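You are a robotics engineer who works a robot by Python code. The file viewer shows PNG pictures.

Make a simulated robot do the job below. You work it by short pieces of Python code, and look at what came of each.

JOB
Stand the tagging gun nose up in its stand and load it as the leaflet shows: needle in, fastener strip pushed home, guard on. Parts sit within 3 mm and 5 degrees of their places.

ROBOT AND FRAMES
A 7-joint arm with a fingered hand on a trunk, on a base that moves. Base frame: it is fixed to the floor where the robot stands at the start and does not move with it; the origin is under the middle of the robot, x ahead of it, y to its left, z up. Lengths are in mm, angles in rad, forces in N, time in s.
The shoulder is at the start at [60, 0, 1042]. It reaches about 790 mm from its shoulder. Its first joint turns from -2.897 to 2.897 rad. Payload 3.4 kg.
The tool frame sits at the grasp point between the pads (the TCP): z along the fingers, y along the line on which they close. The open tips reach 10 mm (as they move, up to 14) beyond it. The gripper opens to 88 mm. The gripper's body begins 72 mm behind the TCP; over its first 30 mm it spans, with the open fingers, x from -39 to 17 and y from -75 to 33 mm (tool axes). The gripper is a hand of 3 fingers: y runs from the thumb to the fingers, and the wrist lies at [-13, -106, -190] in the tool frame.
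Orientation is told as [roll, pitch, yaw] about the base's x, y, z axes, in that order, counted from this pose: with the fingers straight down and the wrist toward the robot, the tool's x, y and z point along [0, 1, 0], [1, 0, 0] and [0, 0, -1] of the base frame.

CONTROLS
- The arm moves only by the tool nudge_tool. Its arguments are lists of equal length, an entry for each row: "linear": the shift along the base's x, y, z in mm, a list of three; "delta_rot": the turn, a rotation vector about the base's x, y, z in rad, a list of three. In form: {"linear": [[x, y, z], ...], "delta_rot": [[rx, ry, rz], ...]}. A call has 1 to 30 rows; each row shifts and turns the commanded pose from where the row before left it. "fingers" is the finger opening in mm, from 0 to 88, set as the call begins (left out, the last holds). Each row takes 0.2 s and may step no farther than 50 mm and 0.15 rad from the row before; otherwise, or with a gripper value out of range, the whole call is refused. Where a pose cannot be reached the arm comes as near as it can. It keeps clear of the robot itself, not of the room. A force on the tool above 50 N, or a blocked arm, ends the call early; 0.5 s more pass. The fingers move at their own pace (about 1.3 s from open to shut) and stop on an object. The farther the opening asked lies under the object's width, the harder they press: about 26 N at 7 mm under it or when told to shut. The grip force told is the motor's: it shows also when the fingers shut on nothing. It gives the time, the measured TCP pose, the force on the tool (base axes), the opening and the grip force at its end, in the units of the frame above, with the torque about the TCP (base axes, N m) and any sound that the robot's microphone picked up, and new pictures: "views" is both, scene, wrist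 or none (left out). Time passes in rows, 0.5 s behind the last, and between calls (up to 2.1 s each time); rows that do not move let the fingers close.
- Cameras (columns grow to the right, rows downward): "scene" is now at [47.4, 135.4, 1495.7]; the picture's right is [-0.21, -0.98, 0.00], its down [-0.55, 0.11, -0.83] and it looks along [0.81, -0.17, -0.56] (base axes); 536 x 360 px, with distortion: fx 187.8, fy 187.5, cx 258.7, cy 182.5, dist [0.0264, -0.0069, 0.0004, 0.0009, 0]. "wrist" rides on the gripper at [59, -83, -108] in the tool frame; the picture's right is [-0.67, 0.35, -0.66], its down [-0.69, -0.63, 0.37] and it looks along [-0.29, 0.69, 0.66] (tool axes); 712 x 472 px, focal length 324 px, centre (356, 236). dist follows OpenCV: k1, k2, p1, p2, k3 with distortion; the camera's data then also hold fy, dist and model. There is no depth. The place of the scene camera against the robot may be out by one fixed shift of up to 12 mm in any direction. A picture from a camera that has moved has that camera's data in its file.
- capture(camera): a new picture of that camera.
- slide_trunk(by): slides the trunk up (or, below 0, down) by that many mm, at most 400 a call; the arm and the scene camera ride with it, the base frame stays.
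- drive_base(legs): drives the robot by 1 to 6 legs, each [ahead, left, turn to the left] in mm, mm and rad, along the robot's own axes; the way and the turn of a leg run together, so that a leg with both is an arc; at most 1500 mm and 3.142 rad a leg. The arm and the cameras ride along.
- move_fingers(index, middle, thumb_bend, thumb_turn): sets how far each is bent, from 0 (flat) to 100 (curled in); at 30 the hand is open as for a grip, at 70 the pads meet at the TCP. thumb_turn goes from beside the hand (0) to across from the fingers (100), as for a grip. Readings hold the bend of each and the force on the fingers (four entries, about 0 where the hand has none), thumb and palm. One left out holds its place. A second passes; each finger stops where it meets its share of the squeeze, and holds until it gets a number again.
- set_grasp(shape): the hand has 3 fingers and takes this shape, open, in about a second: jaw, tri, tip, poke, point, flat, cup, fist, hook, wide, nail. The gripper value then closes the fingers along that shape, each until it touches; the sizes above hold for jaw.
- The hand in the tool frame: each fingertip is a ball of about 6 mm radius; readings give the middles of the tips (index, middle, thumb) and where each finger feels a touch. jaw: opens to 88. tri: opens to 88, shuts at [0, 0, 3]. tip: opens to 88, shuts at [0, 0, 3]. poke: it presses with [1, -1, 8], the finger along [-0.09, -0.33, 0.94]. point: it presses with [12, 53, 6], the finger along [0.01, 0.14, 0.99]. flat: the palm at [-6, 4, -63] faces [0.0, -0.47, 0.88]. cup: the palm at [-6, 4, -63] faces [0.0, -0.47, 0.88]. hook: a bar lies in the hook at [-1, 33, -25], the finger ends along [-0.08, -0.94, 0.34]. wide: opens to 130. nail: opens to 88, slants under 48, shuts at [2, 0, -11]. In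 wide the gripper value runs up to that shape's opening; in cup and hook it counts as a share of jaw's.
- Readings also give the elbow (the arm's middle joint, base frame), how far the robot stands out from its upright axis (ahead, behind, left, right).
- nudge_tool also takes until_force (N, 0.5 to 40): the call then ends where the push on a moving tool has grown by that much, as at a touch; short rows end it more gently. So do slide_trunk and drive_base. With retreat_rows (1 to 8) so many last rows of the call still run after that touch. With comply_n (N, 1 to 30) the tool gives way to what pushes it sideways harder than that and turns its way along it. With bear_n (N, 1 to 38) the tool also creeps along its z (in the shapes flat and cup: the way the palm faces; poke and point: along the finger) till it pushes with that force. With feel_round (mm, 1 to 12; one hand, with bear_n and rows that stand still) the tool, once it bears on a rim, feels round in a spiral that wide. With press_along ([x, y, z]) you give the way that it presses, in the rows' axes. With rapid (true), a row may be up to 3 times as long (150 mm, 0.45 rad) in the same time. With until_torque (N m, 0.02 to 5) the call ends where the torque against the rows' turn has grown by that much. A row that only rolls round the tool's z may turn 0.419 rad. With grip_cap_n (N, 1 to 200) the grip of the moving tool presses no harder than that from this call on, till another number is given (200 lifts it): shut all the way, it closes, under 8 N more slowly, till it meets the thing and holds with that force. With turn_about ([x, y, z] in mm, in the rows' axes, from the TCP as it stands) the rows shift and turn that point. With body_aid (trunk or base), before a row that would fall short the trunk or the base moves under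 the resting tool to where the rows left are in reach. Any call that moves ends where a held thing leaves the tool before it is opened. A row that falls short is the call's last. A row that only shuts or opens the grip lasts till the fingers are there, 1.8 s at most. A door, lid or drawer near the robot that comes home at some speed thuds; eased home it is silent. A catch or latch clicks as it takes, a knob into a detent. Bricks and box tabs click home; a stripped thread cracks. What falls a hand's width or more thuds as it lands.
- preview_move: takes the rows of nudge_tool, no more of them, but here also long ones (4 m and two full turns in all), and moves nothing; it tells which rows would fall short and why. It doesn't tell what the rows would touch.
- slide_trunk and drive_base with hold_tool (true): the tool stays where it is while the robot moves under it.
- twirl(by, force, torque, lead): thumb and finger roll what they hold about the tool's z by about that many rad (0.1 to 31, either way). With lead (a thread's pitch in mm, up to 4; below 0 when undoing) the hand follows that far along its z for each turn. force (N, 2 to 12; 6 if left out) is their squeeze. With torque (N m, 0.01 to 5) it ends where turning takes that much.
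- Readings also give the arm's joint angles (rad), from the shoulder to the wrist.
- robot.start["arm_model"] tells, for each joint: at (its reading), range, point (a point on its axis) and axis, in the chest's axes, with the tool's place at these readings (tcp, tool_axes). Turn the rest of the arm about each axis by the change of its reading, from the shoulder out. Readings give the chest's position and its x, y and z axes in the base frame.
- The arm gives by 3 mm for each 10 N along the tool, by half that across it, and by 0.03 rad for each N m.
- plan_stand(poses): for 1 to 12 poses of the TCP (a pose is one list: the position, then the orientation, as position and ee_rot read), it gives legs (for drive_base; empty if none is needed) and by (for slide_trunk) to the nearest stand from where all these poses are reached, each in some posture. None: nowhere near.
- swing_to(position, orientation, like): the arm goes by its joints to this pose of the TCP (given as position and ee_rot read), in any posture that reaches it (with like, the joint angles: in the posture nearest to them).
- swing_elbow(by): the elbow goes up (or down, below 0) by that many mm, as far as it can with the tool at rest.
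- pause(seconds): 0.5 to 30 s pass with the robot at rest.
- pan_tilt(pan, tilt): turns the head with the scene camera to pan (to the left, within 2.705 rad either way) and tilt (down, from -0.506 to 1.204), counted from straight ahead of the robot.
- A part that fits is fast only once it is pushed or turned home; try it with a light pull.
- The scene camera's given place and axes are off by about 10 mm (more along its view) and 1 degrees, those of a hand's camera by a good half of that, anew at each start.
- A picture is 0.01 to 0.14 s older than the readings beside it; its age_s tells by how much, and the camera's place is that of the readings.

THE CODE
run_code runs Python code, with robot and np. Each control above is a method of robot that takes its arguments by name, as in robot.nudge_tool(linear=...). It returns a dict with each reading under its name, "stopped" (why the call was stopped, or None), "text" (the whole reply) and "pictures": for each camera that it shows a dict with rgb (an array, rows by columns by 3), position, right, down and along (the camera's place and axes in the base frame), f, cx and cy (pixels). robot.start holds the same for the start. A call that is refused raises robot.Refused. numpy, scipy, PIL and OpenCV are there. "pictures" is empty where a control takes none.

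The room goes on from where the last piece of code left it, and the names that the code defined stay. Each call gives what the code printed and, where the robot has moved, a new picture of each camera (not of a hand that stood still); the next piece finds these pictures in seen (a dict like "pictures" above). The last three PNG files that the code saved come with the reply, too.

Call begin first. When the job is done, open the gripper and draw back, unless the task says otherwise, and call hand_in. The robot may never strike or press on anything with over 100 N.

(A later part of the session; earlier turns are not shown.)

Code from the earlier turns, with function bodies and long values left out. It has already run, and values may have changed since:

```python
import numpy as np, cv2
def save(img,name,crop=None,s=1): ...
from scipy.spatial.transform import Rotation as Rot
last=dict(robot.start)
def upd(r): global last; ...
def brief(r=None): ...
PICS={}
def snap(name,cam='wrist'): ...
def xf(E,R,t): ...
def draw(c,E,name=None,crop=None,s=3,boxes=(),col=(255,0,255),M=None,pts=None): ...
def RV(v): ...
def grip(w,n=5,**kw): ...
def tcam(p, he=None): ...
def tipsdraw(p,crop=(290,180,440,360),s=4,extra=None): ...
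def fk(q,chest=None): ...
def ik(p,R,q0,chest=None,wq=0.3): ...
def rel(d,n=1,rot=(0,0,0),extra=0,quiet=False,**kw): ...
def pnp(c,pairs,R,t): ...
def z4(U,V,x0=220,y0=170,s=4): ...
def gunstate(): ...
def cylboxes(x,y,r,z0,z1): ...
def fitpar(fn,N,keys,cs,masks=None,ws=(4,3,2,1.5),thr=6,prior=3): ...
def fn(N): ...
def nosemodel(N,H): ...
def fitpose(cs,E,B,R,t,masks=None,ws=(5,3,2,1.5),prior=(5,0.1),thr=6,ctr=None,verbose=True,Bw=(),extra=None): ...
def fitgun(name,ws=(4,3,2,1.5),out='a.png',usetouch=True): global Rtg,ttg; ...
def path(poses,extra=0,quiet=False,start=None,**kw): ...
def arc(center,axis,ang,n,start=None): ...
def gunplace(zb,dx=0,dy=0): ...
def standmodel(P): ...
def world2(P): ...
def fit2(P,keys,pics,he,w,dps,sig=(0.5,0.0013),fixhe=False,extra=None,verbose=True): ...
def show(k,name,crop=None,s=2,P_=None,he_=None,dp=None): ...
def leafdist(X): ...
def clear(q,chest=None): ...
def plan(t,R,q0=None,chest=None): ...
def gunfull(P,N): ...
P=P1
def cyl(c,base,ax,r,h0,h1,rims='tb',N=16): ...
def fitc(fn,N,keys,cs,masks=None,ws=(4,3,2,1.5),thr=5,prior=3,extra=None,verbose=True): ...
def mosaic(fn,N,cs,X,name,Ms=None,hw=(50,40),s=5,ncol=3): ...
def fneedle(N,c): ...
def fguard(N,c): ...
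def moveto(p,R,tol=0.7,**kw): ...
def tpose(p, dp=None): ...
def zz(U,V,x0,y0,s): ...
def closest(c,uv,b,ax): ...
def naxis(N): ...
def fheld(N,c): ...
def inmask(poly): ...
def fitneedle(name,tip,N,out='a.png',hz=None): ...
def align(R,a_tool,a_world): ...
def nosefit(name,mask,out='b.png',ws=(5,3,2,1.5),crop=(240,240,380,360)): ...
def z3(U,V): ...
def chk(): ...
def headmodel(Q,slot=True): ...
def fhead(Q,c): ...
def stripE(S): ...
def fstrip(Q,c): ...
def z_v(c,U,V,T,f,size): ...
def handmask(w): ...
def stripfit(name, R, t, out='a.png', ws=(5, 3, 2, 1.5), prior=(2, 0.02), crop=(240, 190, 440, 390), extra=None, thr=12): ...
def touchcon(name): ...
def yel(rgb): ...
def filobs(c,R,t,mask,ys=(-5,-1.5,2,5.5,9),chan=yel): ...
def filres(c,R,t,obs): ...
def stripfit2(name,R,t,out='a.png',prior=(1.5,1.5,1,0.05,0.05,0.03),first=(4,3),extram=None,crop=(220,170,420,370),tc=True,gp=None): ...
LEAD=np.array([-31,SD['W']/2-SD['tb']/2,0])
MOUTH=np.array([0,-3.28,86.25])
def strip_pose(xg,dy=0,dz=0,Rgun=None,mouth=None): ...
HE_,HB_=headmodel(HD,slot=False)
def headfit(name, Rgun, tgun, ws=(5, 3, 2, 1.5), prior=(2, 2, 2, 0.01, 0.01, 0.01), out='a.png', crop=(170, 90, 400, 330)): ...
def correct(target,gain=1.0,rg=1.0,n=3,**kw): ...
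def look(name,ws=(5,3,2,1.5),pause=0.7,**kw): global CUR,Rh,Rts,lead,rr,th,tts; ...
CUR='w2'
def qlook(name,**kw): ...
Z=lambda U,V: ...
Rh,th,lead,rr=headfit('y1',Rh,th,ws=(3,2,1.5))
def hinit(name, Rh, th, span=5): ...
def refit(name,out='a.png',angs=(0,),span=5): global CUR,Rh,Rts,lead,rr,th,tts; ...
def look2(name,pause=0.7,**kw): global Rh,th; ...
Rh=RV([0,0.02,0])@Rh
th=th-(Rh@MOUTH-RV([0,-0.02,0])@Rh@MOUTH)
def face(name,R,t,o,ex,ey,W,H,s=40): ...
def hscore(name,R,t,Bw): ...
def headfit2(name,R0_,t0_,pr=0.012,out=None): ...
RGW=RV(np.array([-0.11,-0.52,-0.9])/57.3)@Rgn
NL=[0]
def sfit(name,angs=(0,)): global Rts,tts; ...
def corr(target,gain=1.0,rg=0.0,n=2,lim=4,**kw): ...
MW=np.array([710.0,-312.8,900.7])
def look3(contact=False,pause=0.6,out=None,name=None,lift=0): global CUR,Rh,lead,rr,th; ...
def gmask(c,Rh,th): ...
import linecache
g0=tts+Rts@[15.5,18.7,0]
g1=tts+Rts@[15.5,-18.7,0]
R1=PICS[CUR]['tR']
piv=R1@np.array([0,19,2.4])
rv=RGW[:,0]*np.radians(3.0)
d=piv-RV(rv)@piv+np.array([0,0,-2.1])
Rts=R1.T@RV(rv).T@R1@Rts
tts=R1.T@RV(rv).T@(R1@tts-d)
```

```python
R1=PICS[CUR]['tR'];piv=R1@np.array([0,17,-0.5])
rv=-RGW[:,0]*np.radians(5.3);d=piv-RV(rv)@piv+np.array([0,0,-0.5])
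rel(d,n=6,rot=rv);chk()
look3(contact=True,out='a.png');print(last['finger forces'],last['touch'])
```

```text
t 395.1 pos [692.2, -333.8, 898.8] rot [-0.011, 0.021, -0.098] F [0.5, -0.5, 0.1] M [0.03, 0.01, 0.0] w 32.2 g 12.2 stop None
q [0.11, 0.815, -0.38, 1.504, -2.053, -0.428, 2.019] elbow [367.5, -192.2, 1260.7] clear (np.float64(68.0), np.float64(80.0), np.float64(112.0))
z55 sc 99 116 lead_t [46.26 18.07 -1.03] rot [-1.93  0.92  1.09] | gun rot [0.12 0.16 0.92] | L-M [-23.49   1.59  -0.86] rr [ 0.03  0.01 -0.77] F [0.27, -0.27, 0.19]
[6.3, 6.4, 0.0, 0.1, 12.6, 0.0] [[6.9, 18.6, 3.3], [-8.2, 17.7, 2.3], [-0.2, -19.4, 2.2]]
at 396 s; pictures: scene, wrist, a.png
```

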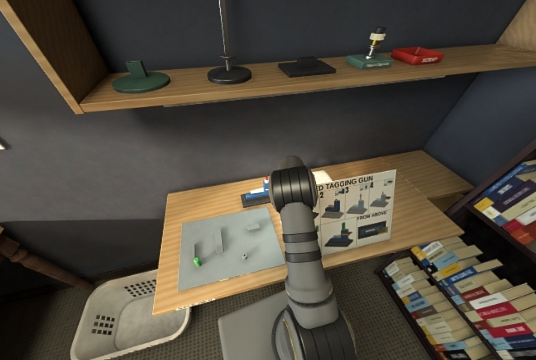

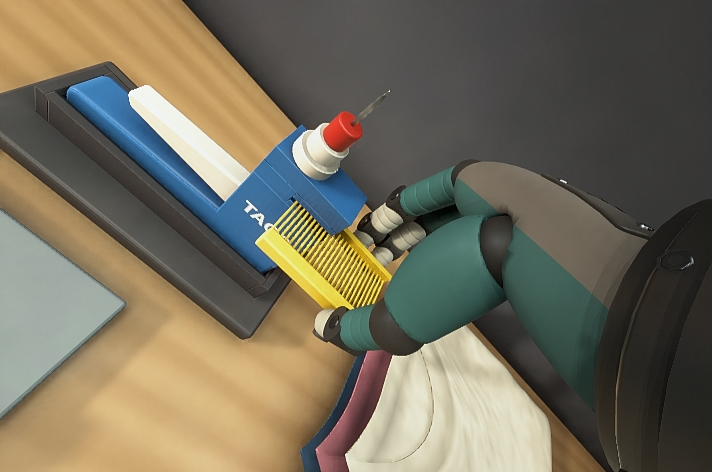

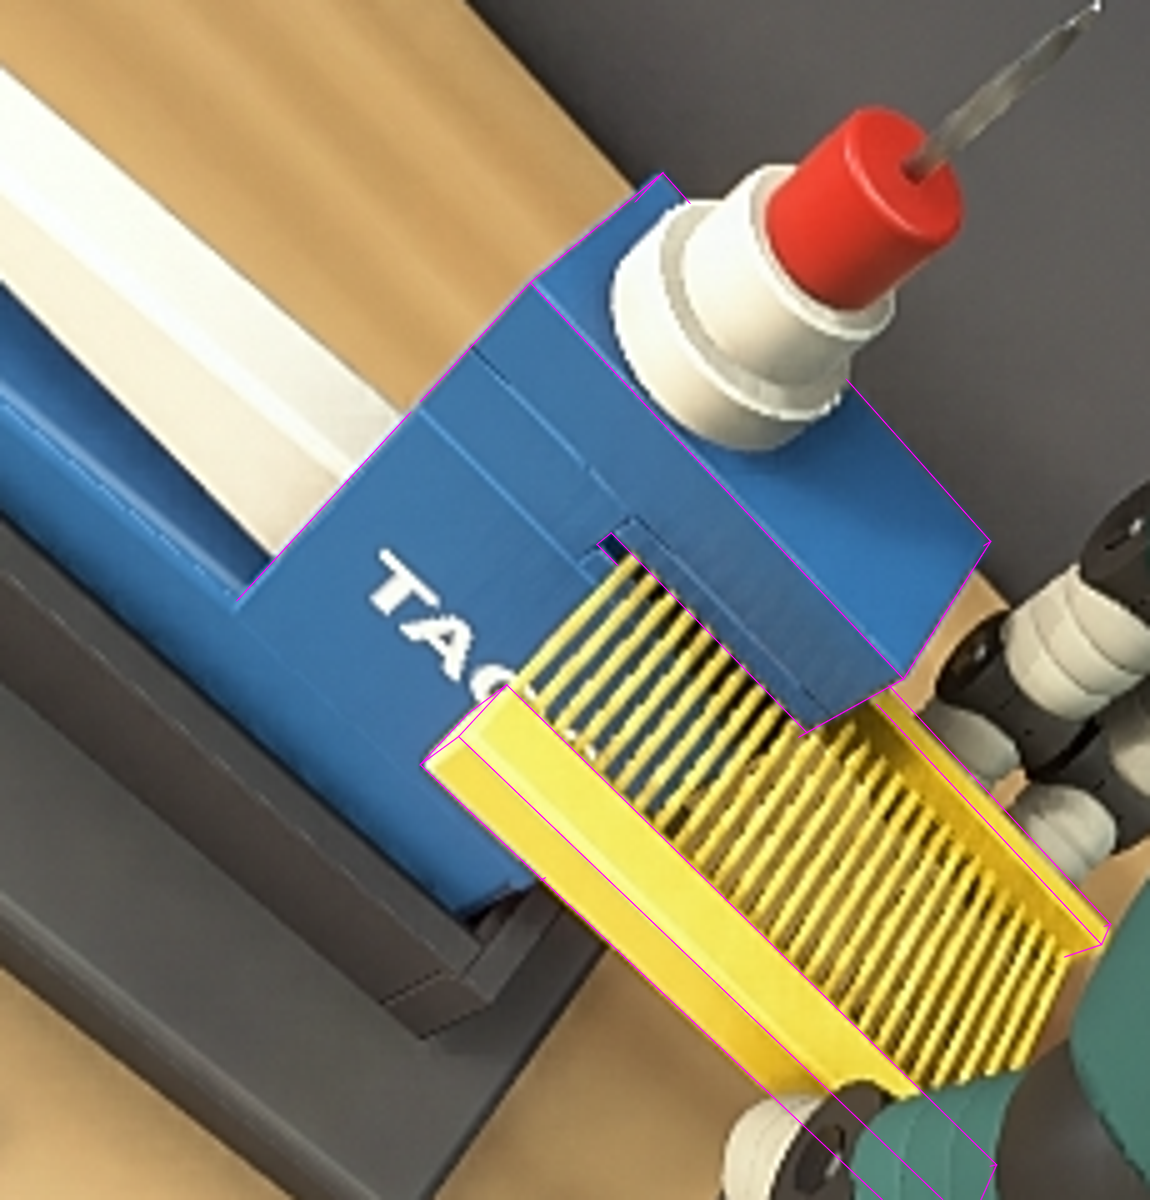

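```python
K0=set(last.keys())|{"joints allow a turn about the tool's z of"}
def extra(r): return {k:r[k] for k in r if k not in K0}
for i in range(6):
    r=rel(RGW@[-1.2,0,0],n=2,quiet=True);e=extra(r)
    look3(contact=True,out='a.png');print('    ',e,extra(last),last['position'],last['finger forces'])
    tilt=Rot.from_matrix(RGW.T@PICS[CUR]['tR']@Rh).as_rotvec()[1]*57.3
    if last['mean force'][1]<-5.5 or tilt<-2.5 or e: break
```

```text
z56 sc 97 109 lead_t [46.13 16.54 -2.01] rot [-2.32  2.31 -0.19] | gun rot [0.07 0.12 1.03] | L-M [-24.54   0.42  -0.21] rr [0.45 1.45 0.39] F [0.34, -0.07, 0.08]
     {} {} [693.5, -332.2, 899.2] [5.1, 5.9, 0.0, 0.0, 11.0, 0.1]
z57 sc 97 112 lead_t [45.98 16.83 -2.19] rot [-2.11  2.47  0.09] | gun rot [0.01 0.05 1.01] | L-M [-24.59   0.53  -0.17] rr [0.31 1.68 0.12] F [0.14, -1.23, -0.05]
     {} {} [692.1, -332.0, 899.5] [5.7, 6.1, 0.1, 0.1, 11.8, 0.0]
z58 sc 96 110 lead_t [45.82 16.74 -3.14] rot [-2.03  3.58  0.05] | gun rot [-0.11 -0.77  1.  ] | L-M [-24.58   0.36  -0.  ] rr [0.35 3.61 0.15] F [-0.46, -1.76, 0.23]
     {} {} [694.0, -330.5, 900.6] [5.5, 5.9, 0.0, 0.0, 11.8, 0.0]
z59 sc 99 108 lead_t [45.42 17.5  -3.14] rot [-2.54  3.22  1.15] | gun rot [-0.01 -1.05  0.94] | L-M [-24.42   0.98  -0.31] rr [ 0.82  3.57 -1.05] F [-0.82, -3.92, 0.84]
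     {} {} [691.8, -330.5, 900.9] [5.5, 6.2, 0.0, 0.0, 12.0, 0.0]
z60 sc 96 107 lead_t [45.53 17.1  -3.64] rot [-2.94  3.46  0.9 ] | gun rot [ 0.06 -1.08  0.96] | L-M [-24.54   0.65   0.32] rr [ 1.15  3.85 -0.83] F [-0.5, -4.5, 1.04]
     {} {} [691.9, -329.0, 901.0] [5.5, 6.1, 0.1, 0.0, 12.0, 0.1]
z61 sc 96 106 lead_t [45.14 17.03 -3.88] rot [-3.26  3.42  0.88] | gun rot [-0.09 -1.55  0.91] | L-M [-24.59   0.89   0.32] rr [ 1.74  4.16 -0.87] F [-1.26, -5.84, 1.48]
     {} {} [693.4, -330.4, 901.1] [5.5, 6.2, 0.1, 0.2, 12.0, 0.0]
at 404 s; pictures: scene, wrist, a.png
```

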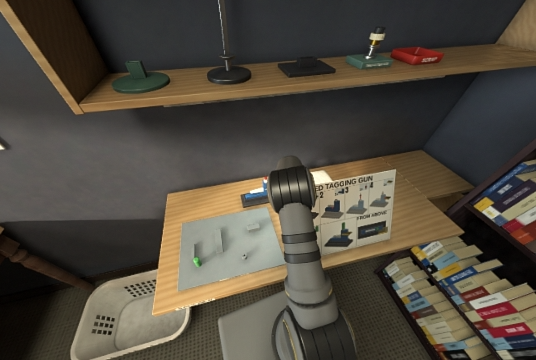

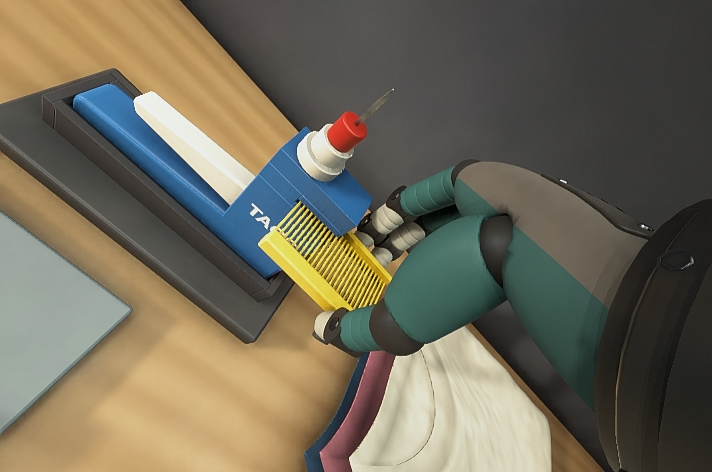

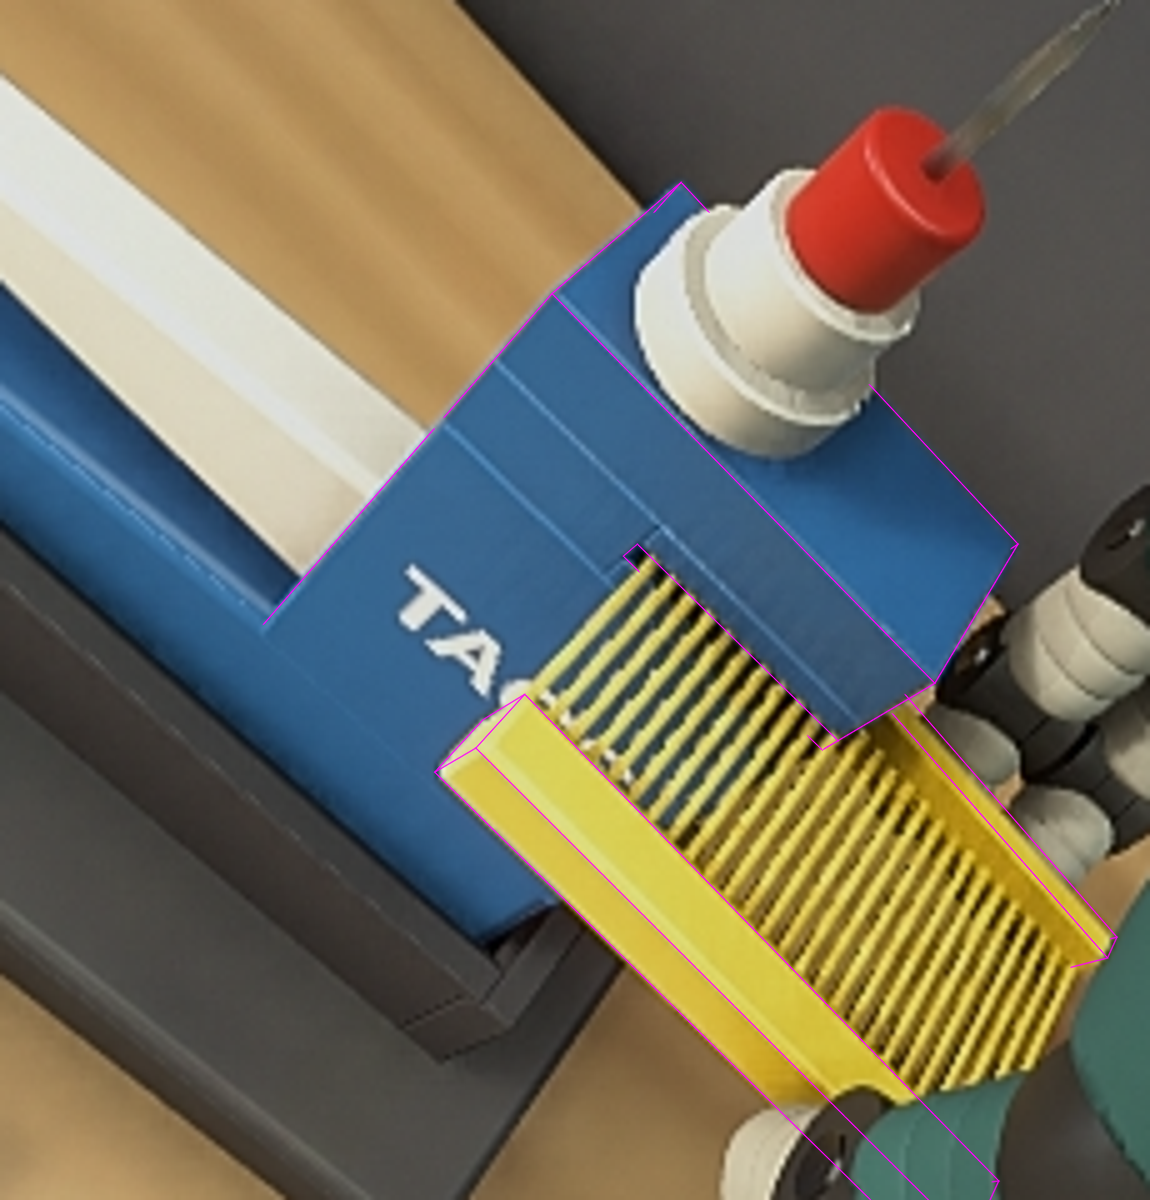

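```python
n=0
for i in range(3):
    r=rel(RGW@[-1.2,0,-0.4],n=2,quiet=True);e=extra(r);n+=1
    look3(contact=True,out='a.png');print('    ',e,extra(last),last['position'],last['finger forces'])
    tilt=Rot.from_matrix(RGW.T@PICS[CUR]['tR']@Rh).as_rotvec()[1]*57.3
    if last['mean force'][1]<-8.5 or tilt<-2.6 or e: break
rel(RGW@[1.2*n+3.6,0,0.4*n],n=8,quiet=True);look3(contact=True)
for i in range(3):
    r=rel(RGW@[1.2,0,0],n=2,quiet=True);look3(contact=True,out='b.png')
    if lead[0]>-24: break
```

```text
z62 sc 8 114 lead_t [44.25 18.96 -3.2 ] rot [-4.43  2.56  1.23] | gun rot [-1.45 -4.4   1.33] | L-M [-25.15  -0.02  -8.03] rr [ 4.15  6.25 -1.41] F [-0.38, -1.92, 0.21]
     {} {} [694.9, -325.4, 899.1] [6.5, 1.2, 0.0, 0.0, 7.1, 0.1]
Traceback (most recent call last):
  File "code130", line 7, in <module>
    rel(RGW@[1.2*n+3.6,0,0.4*n],n=8,quiet=True);look3(contact=True)
                                                ~~~~~^^^^^^^^^^^^^^
  File "code109", line 11, in look3
    if not cand: s1=sfit(name,(0,0.05,-0.05,(0,0,0.04),(0,0,-0.04)))
                    ~~~~^^^^^^^^^^^^^^^^^^^^^^^^^^^^^^^^^^^^^^^^^^^^
  File "code105", line 14, in sfit
    _,Rts,tts=best;return best[0]
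    ^^^^^^^^^
TypeError: cannot unpack non-iterable NoneType object
at 408 s; pictures: scene, wrist, a.png
```

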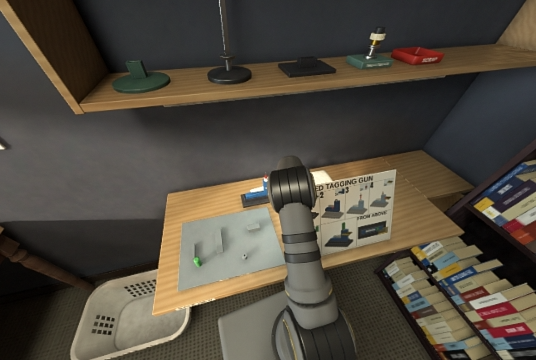

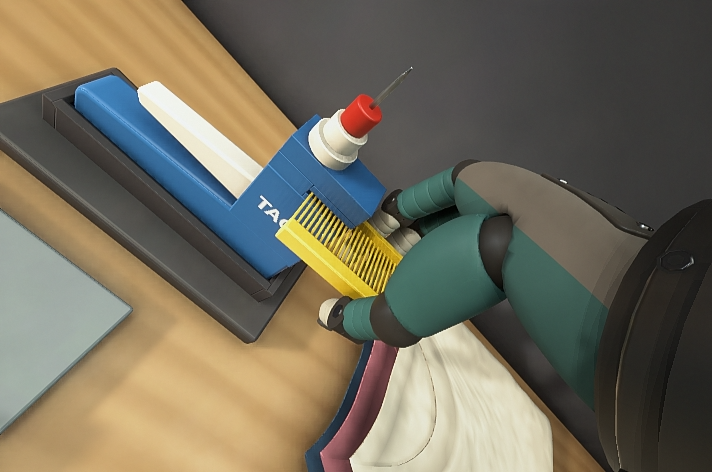

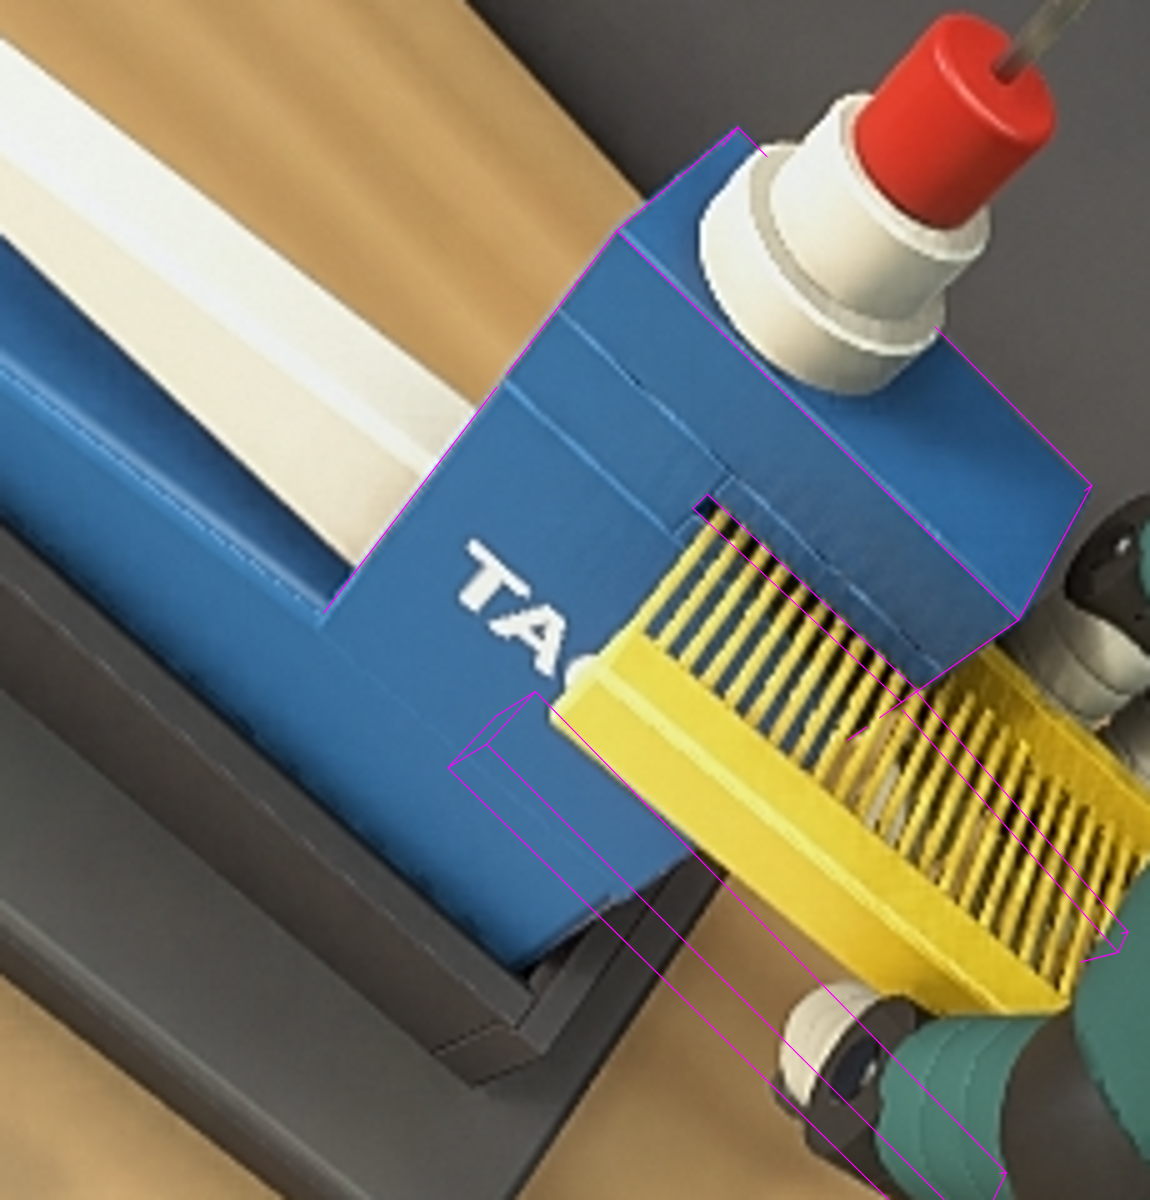

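```python
print(last['text'])
print(PICS['z62']['read']['fingertips'],PICS['z62']['read']['touch'])
p=PICS['z63'];save(p['rgb'],'a.png',(200,90,450,360),4.5);save(p['rgb'],'b.png',(0,40,320,360),3.5)
```

```text
time: 407.8
position: [692.3, -329.1, 900.5]
ee_rot: [-0.014, 0.02, -0.098]
ft_force: [0.2, 1.4, -1.5]
mean force: [0.32, 0.71, -1.15]
moment: [-0.01, 0.04, -0.02]
gripper_width: 20.4
grip_force: 0.9
shape: tri
bend: [60.0, 63.0, 61.0, 100.0]
finger forces: [1.9, 0.1, 0.0, 0.0, 1.2, 0.1]
fingertips: [[7.4, 17.5, 2.7], [-7.0, 14.1, 2.9], [0.1, -16.1, 2.4]]
touch: [[9.0, 19.0, -7.8], -, [0.8, -18.1, -12.9]]
joint angles: [0.096, 0.81, -0.387, 1.511, -2.053, -0.424, 2.028]
elbow: [368.3, -190.4, 1265.6]
trunk travel left (down, up): [-580.0, 10.0]
robot x, y, heading: [98.2, -156.5, 0.001]
stands out: [640.0, 246.0, 266.0, 264.0]
chest position: [101.5, -157.6, 1106.8]
chest axes: [[1.0, -0.0029, -0.0002], [0.0029, 1.0, -0.0003], [0.0002, 0.0003, 1.0]]
head pan, tilt: [-0.349, 0.798]
[[6.8, 16.6, 3.1], [-6.3, 12.0, 1.5], [1.5, -12.2, 0.1]] [[8.2, 21.1, -9.7], [-7.2, 21.8, -10.0], [1.2, -16.0, -14.8]]
at 408 s; pictures: a.png, b.png
```

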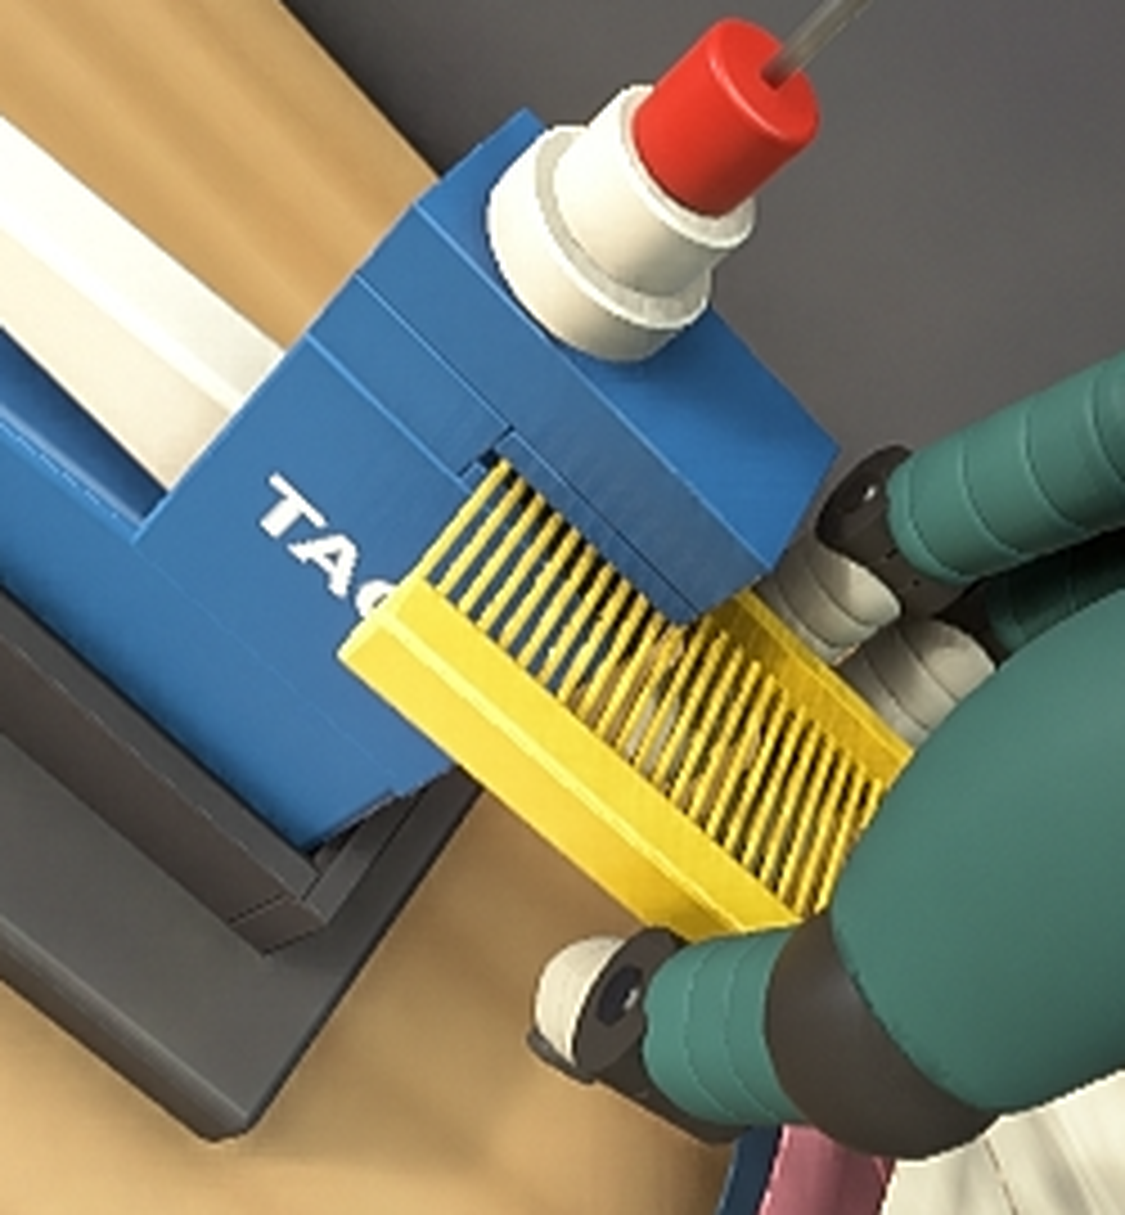

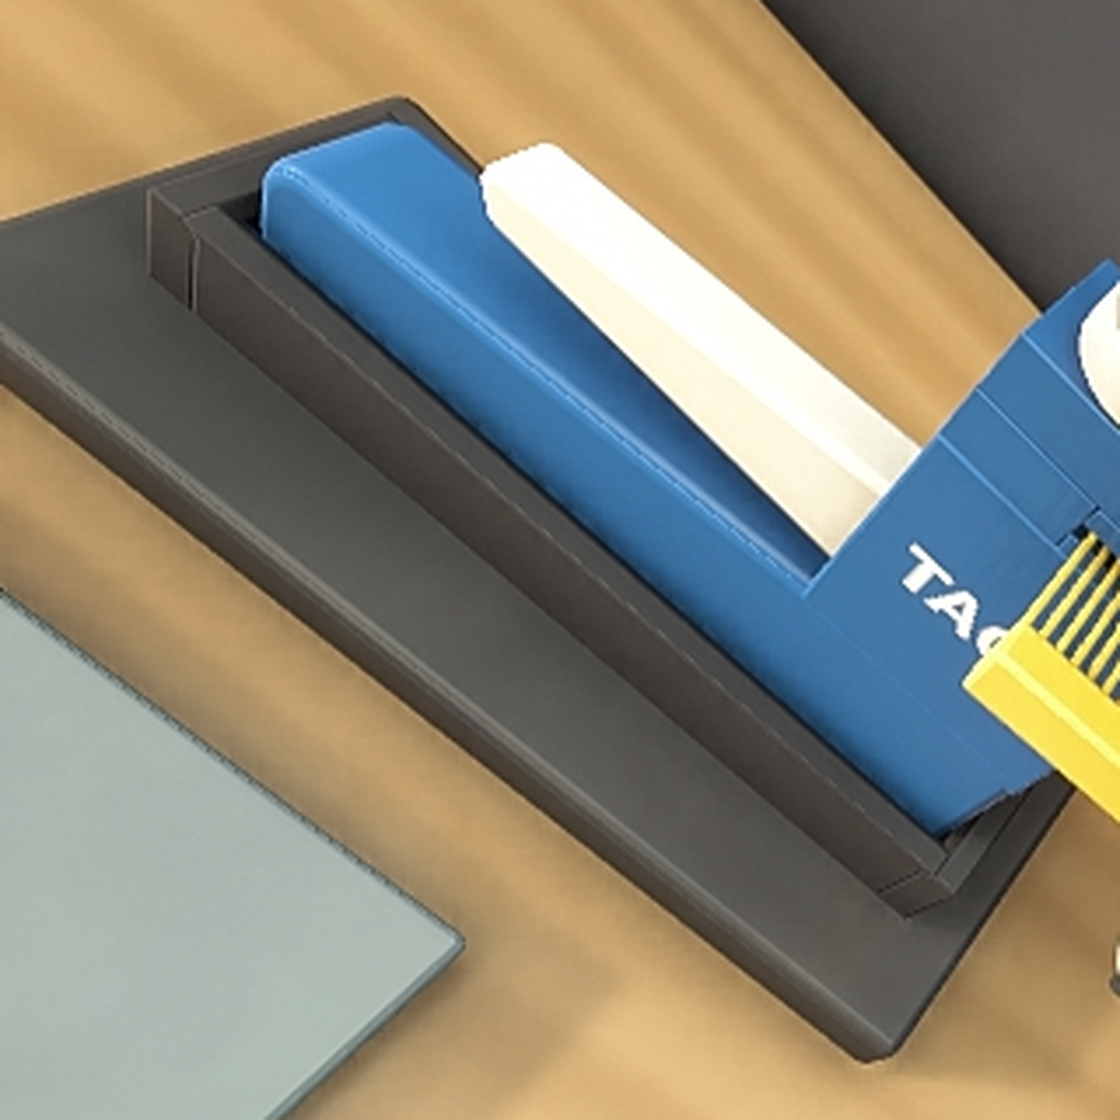

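```python
def headonly(name,tilts=(0,0.03,0.06,0.09),lifts=(0,5),out='a.png'):
    global Rh,th,CUR
    p=PICS[name];CUR=name;a1,R1=tpose(p);R1=p['tR'];a1=(a1+p['tp'])/2;cand=[]
    for tilt in tilts:
      for lift in lifts:
        Rt=RGW@RV([0,-tilt,0]);piv=np.array([-135,0,-86.]);mw=MW+RGW@piv-Rt@piv+[0,0,lift]
        R_=R1.T@Rt;t_=R1.T@(mw-a1)-R_@MOUTH;t_=hinit(name,R_,t_,4)
        try: cand.append(headfit2(name,R_,t_,pr=0.04))
        except Exception as e: pass
    s2,Rh,th,_,_=max(cand,key=lambda b:b[0])
    Rw=R1@Rh;mw=a1+R1@(th+Rh@MOUTH)
    print(name,'sc %.0f'%s2,'gun rot',Rot.from_matrix(RGW.T@Rw).as_rotvec()*57.3,'mouth shift',(mw-MW)@RGW,'heel shift',(mw+Rw@[-135,0,-86]-MW-RGW@[-135,0,-86])@RGW,'F',p['read'].get('mean force'))
    if out: draw(tcam(p),xf(HE_,Rh,th),out,(170,60,420,330),4.5,[(Rh,th,lo,hi) for lo,hi in HB_])
headonly('z63')
```

```text
z63 sc 118 gun rot [-0.14 -2.07  1.71] mouth shift [-2.91  1.05 11.99] heel shift [ 0.35 -3.15  7.18] F [0.32, 0.71, -1.15]
at 408 s; pictures: a.png
```

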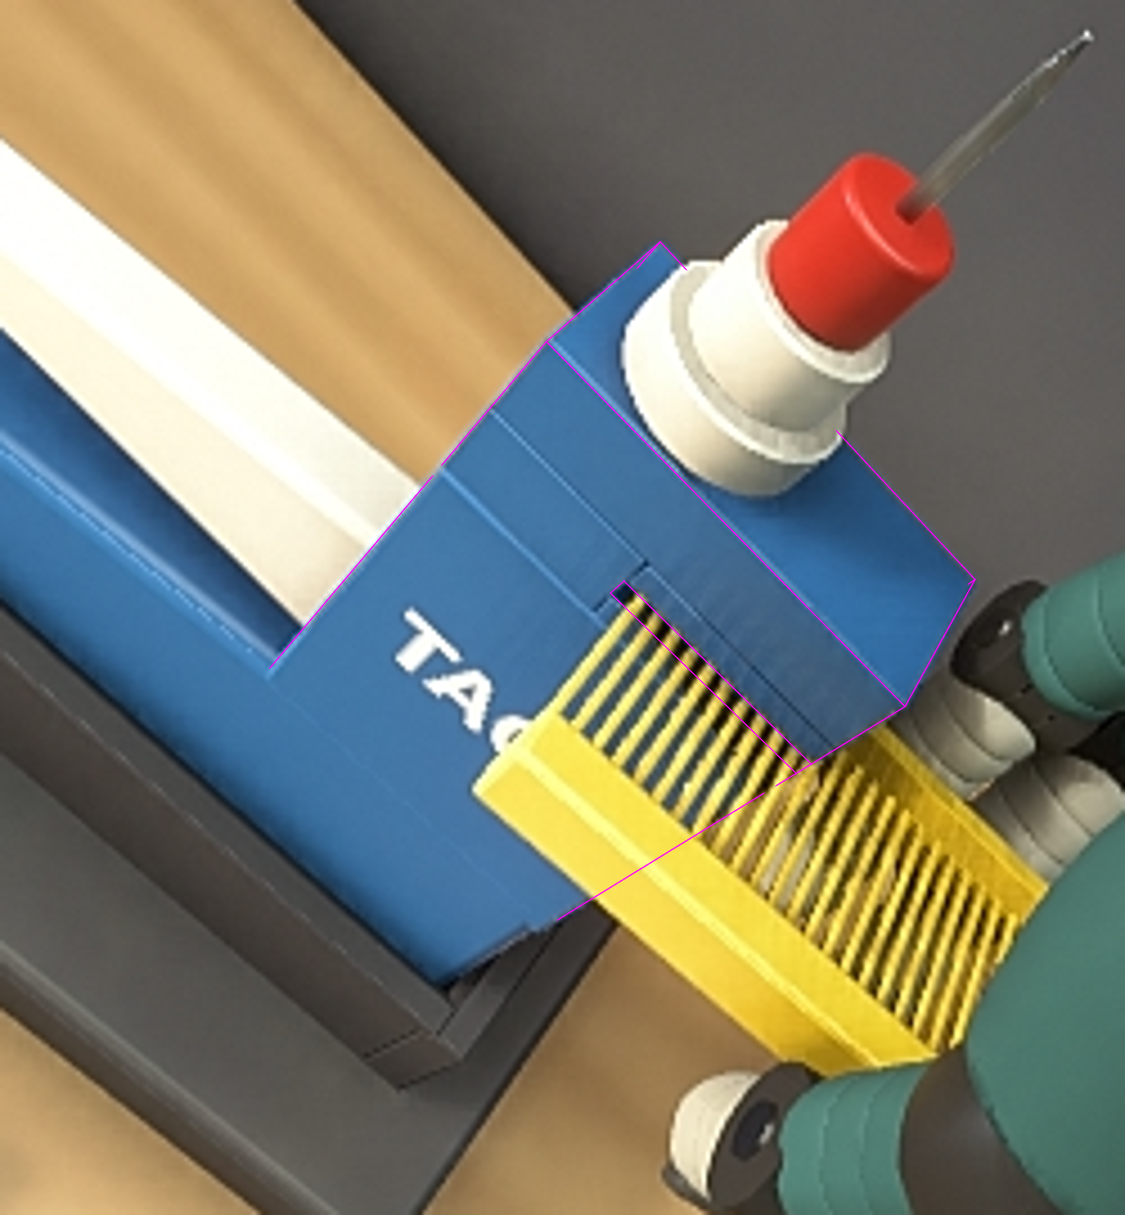

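```python
def hl(**kw):
    NL[0]+=1;name='z%d'%NL[0];upd(robot.pause(seconds=0.6));snap(name);headonly(name,**kw);print('    ',last['finger forces'],last['touch'],extra(last))
r=rel(RGW@[0,-0.3,-4],n=6,until_force=2.5);hl()
if last['mean force'][2]<0.5:
    r=rel(RGW@[0.4,0,-4],n=6,until_force=2.5);hl()
```

```text
t 409.4 pos [693.9, -328.8, 896.6] rot [-0.014, 0.02, -0.098] F [0.8, 0.5, -0.5] M [0.01, 0.02, -0.03] w 20.4 g 1.4 stop None
z64 sc 119 gun rot [-0.59 -2.32  1.32] mouth shift [-3.82  2.61  8.37] heel shift [-0.18 -1.37  2.99] F [0.23, 0.58, -0.68]
     [1.7, 0.0, 0.1, 0.0, 1.4, 0.0] [[8.3, 18.0, -8.9], None, [1.0, -17.7, -12.9]] {}
t 411.6 pos [693.4, -329.4, 891.6] rot [-0.014, 0.02, -0.098] F [-0.2, -0.7, -1.2] M [-0.04, -0.03, -0.03] w 20.4 g 1.5 stop None
z65 sc 124 gun rot [-0.69 -1.47  1.36] mouth shift [-2.54  2.27  3.04] heel shift [-0.23 -1.96 -0.37] F [0.33, 0.94, -0.55]
     [1.6, 0.0, 0.1, 0.0, 1.3, 0.1] [[7.4, 19.3, -9.0], None, [1.7, -18.9, -12.7]] {}
at 412 s; pictures: scene, wrist, a.png
```

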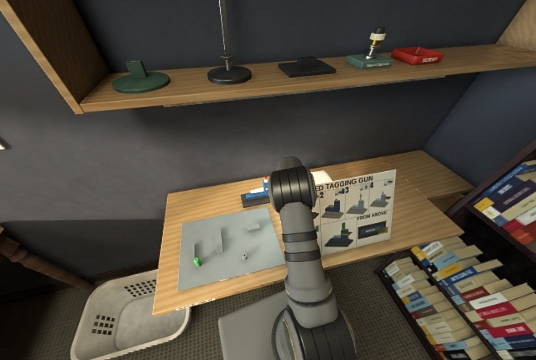

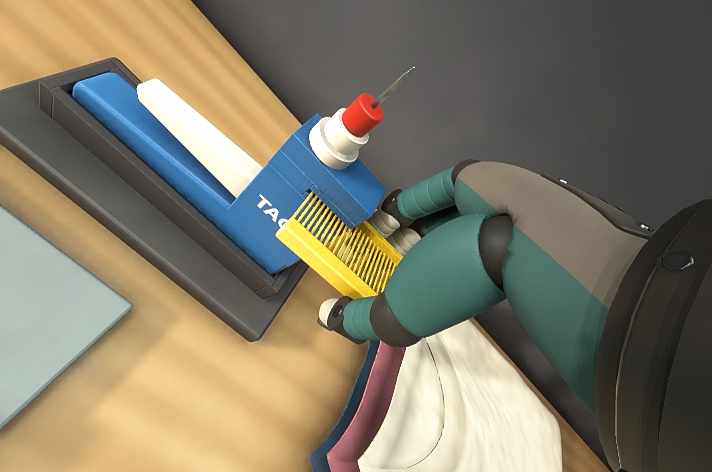

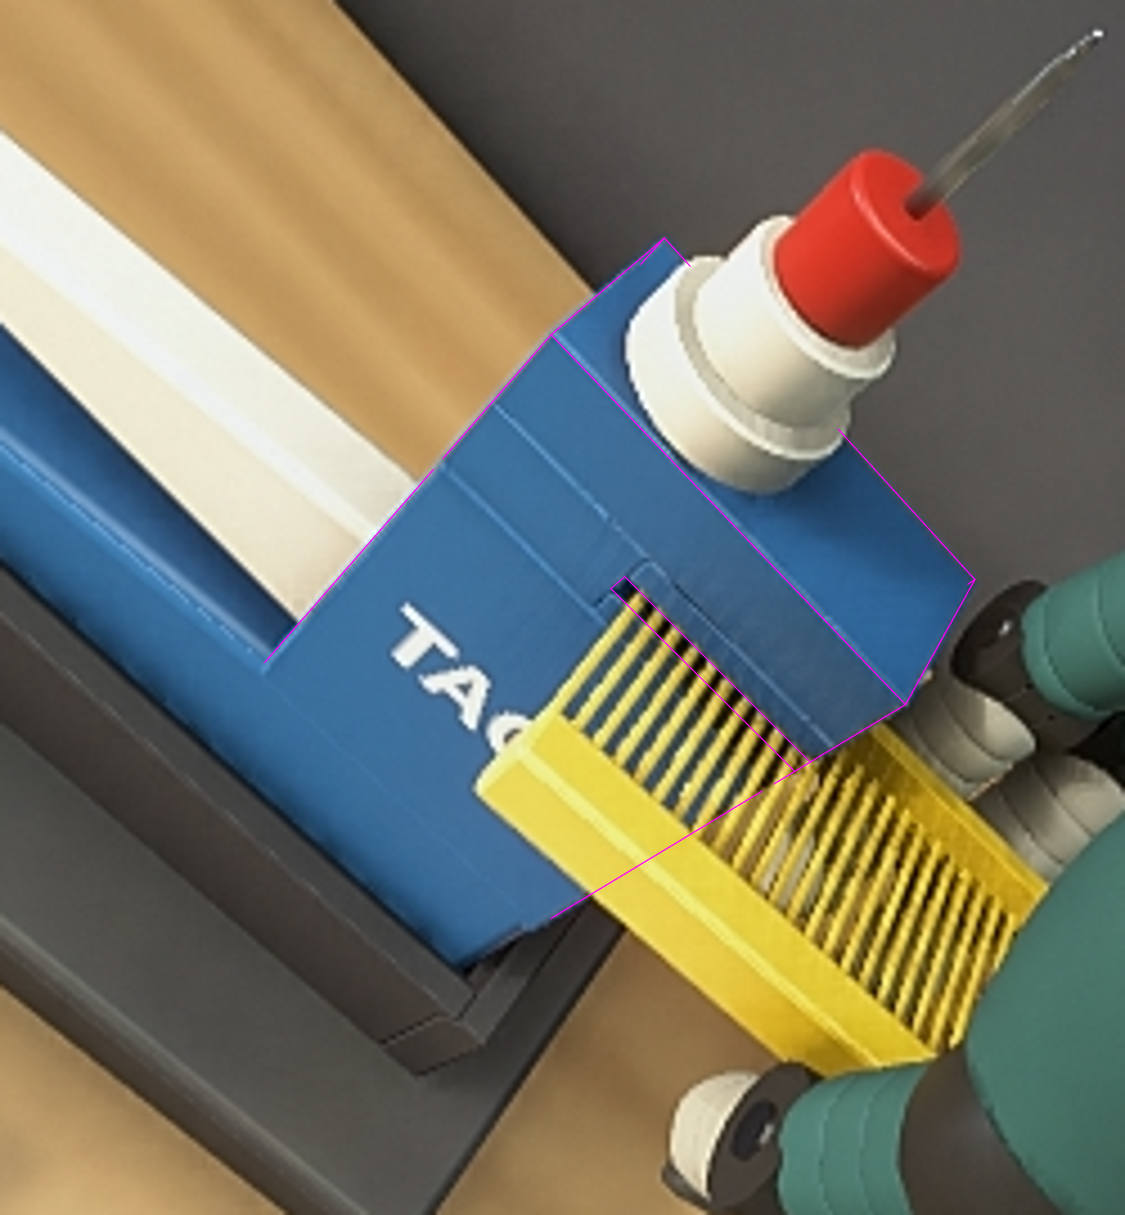

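```python
r=rel(RGW@[1.6,-0.8,-3.6],n=6,until_force=2.5);hl(tilts=(0,0.02),lifts=(0,))
r=rel(RGW@[0,0,-1.5],n=3,until_force=2.0);hl(tilts=(0,0.02),lifts=(0,))
```

```text
t 413.5 pos [691.9, -331.9, 889.1] rot [-0.014, 0.02, -0.098] F [0.6, 0.7, -1.1] M [0.02, 0.04, -0.01] w 20.4 g 0.9 stop None
z66 sc 116 gun rot [-0.5  -0.27  1.4 ] mouth shift [-0.15  1.36  0.94] heel shift [ 0.31 -2.68  0.31] F [0.52, 0.21, -0.33]
     [1.7, 0.1, 0.0, 0.0, 1.5, 0.0] [[9.2, 19.3, -9.4], None, [0.3, -18.7, -13.4]] {}
t 414.9 pos [691.2, -333.2, 886.6] rot [-0.014, 0.02, -0.098] F [-0.4, 1.4, -0.3] M [-0.06, -0.05, -0.03] w 20.4 g 1.2 stop None
z67 sc 119 gun rot [-2.6   0.01  1.56] mouth shift [ 0.06 -0.06  0.01] heel shift [ 0.14 -7.64  0.21] F [0.06, 0.65, 0.41]
     [1.3, 0.0, 0.0, 0.0, 1.5, 0.0] [[9.3, 19.5, -8.3], None, [1.7, -18.1, -13.3]] {}
at 416 s; pictures: scene, wrist, a.png
```

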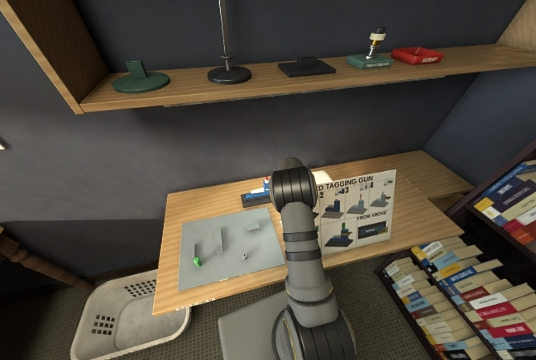

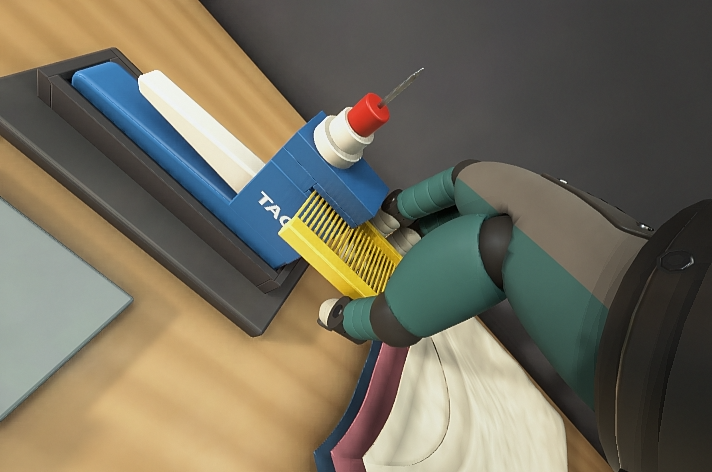

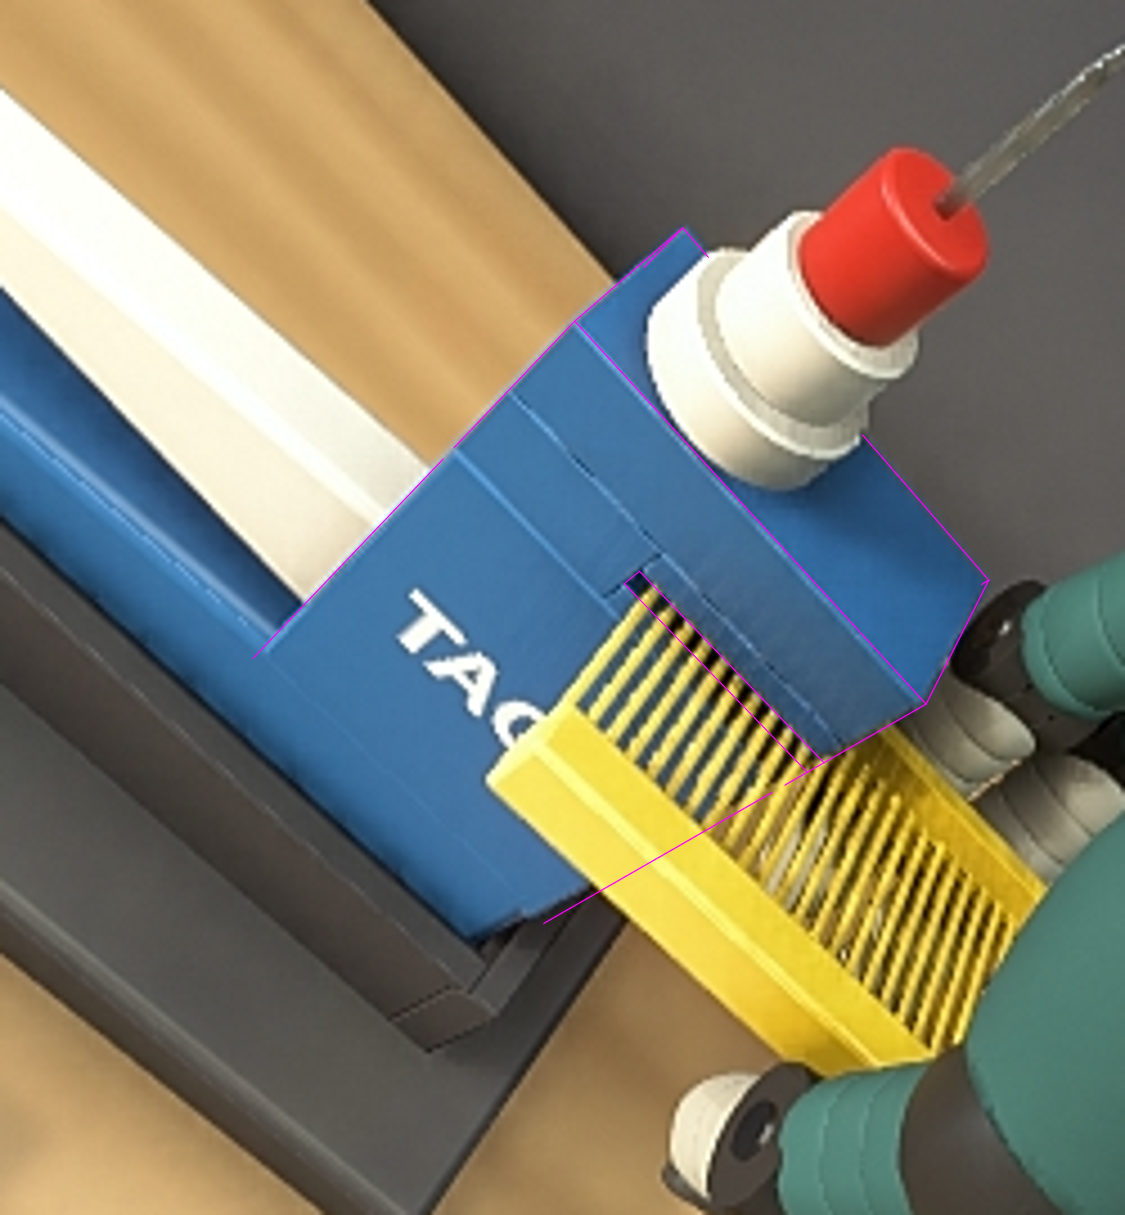

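```python
grip(56,7);brief()
NL[0]+=1;name='z%d'%NL[0];upd(robot.pause(seconds=0.8));snap(name);CUR=name
Rts=PICS[name]['tR'].T@RGW@RV(np.radians([7.5,1,0]));a1=PICS[name]['tp'];tts=PICS[name]['tR'].T@(MW+RGW@[-24.3,1,-0.7]-a1)-Rts@LEAD
headonly(name,tilts=(0,),lifts=(0,))
Rts=Rh@RV(np.radians([7.5,1,0]));tts=th+Rh@(MOUTH+[-24.3,1,-0.7])-Rts@LEAD
look3(contact=True,name=name,out='a.png')
```

```text
t 418.3 pos [691.2, -333.0, 886.2] rot [-0.014, 0.02, -0.098] F [0.5, 0.3, 0.1] M [-0.01, 0.0, 0.01] w 56.4 g 0.1 stop None
z68 sc 102 gun rot [-2.21 -0.01  1.44] mouth shift [ 0.06 -0.01 -0.34] heel shift [ 0.15 -6.74 -0.23] F [-0.1, -0.04, -0.04]
z68 sc 113 100 lead_t [ 44.52  17.29 -13.81] rot [-9.96  1.39  0.02] | gun rot [-1.79 -0.04  0.96] | L-M [-23.87   1.38  -1.02] rr [10.08  0.69  0.26] F [-0.1, -0.04, -0.04]
at 419 s; pictures: scene, wrist, a.png
```

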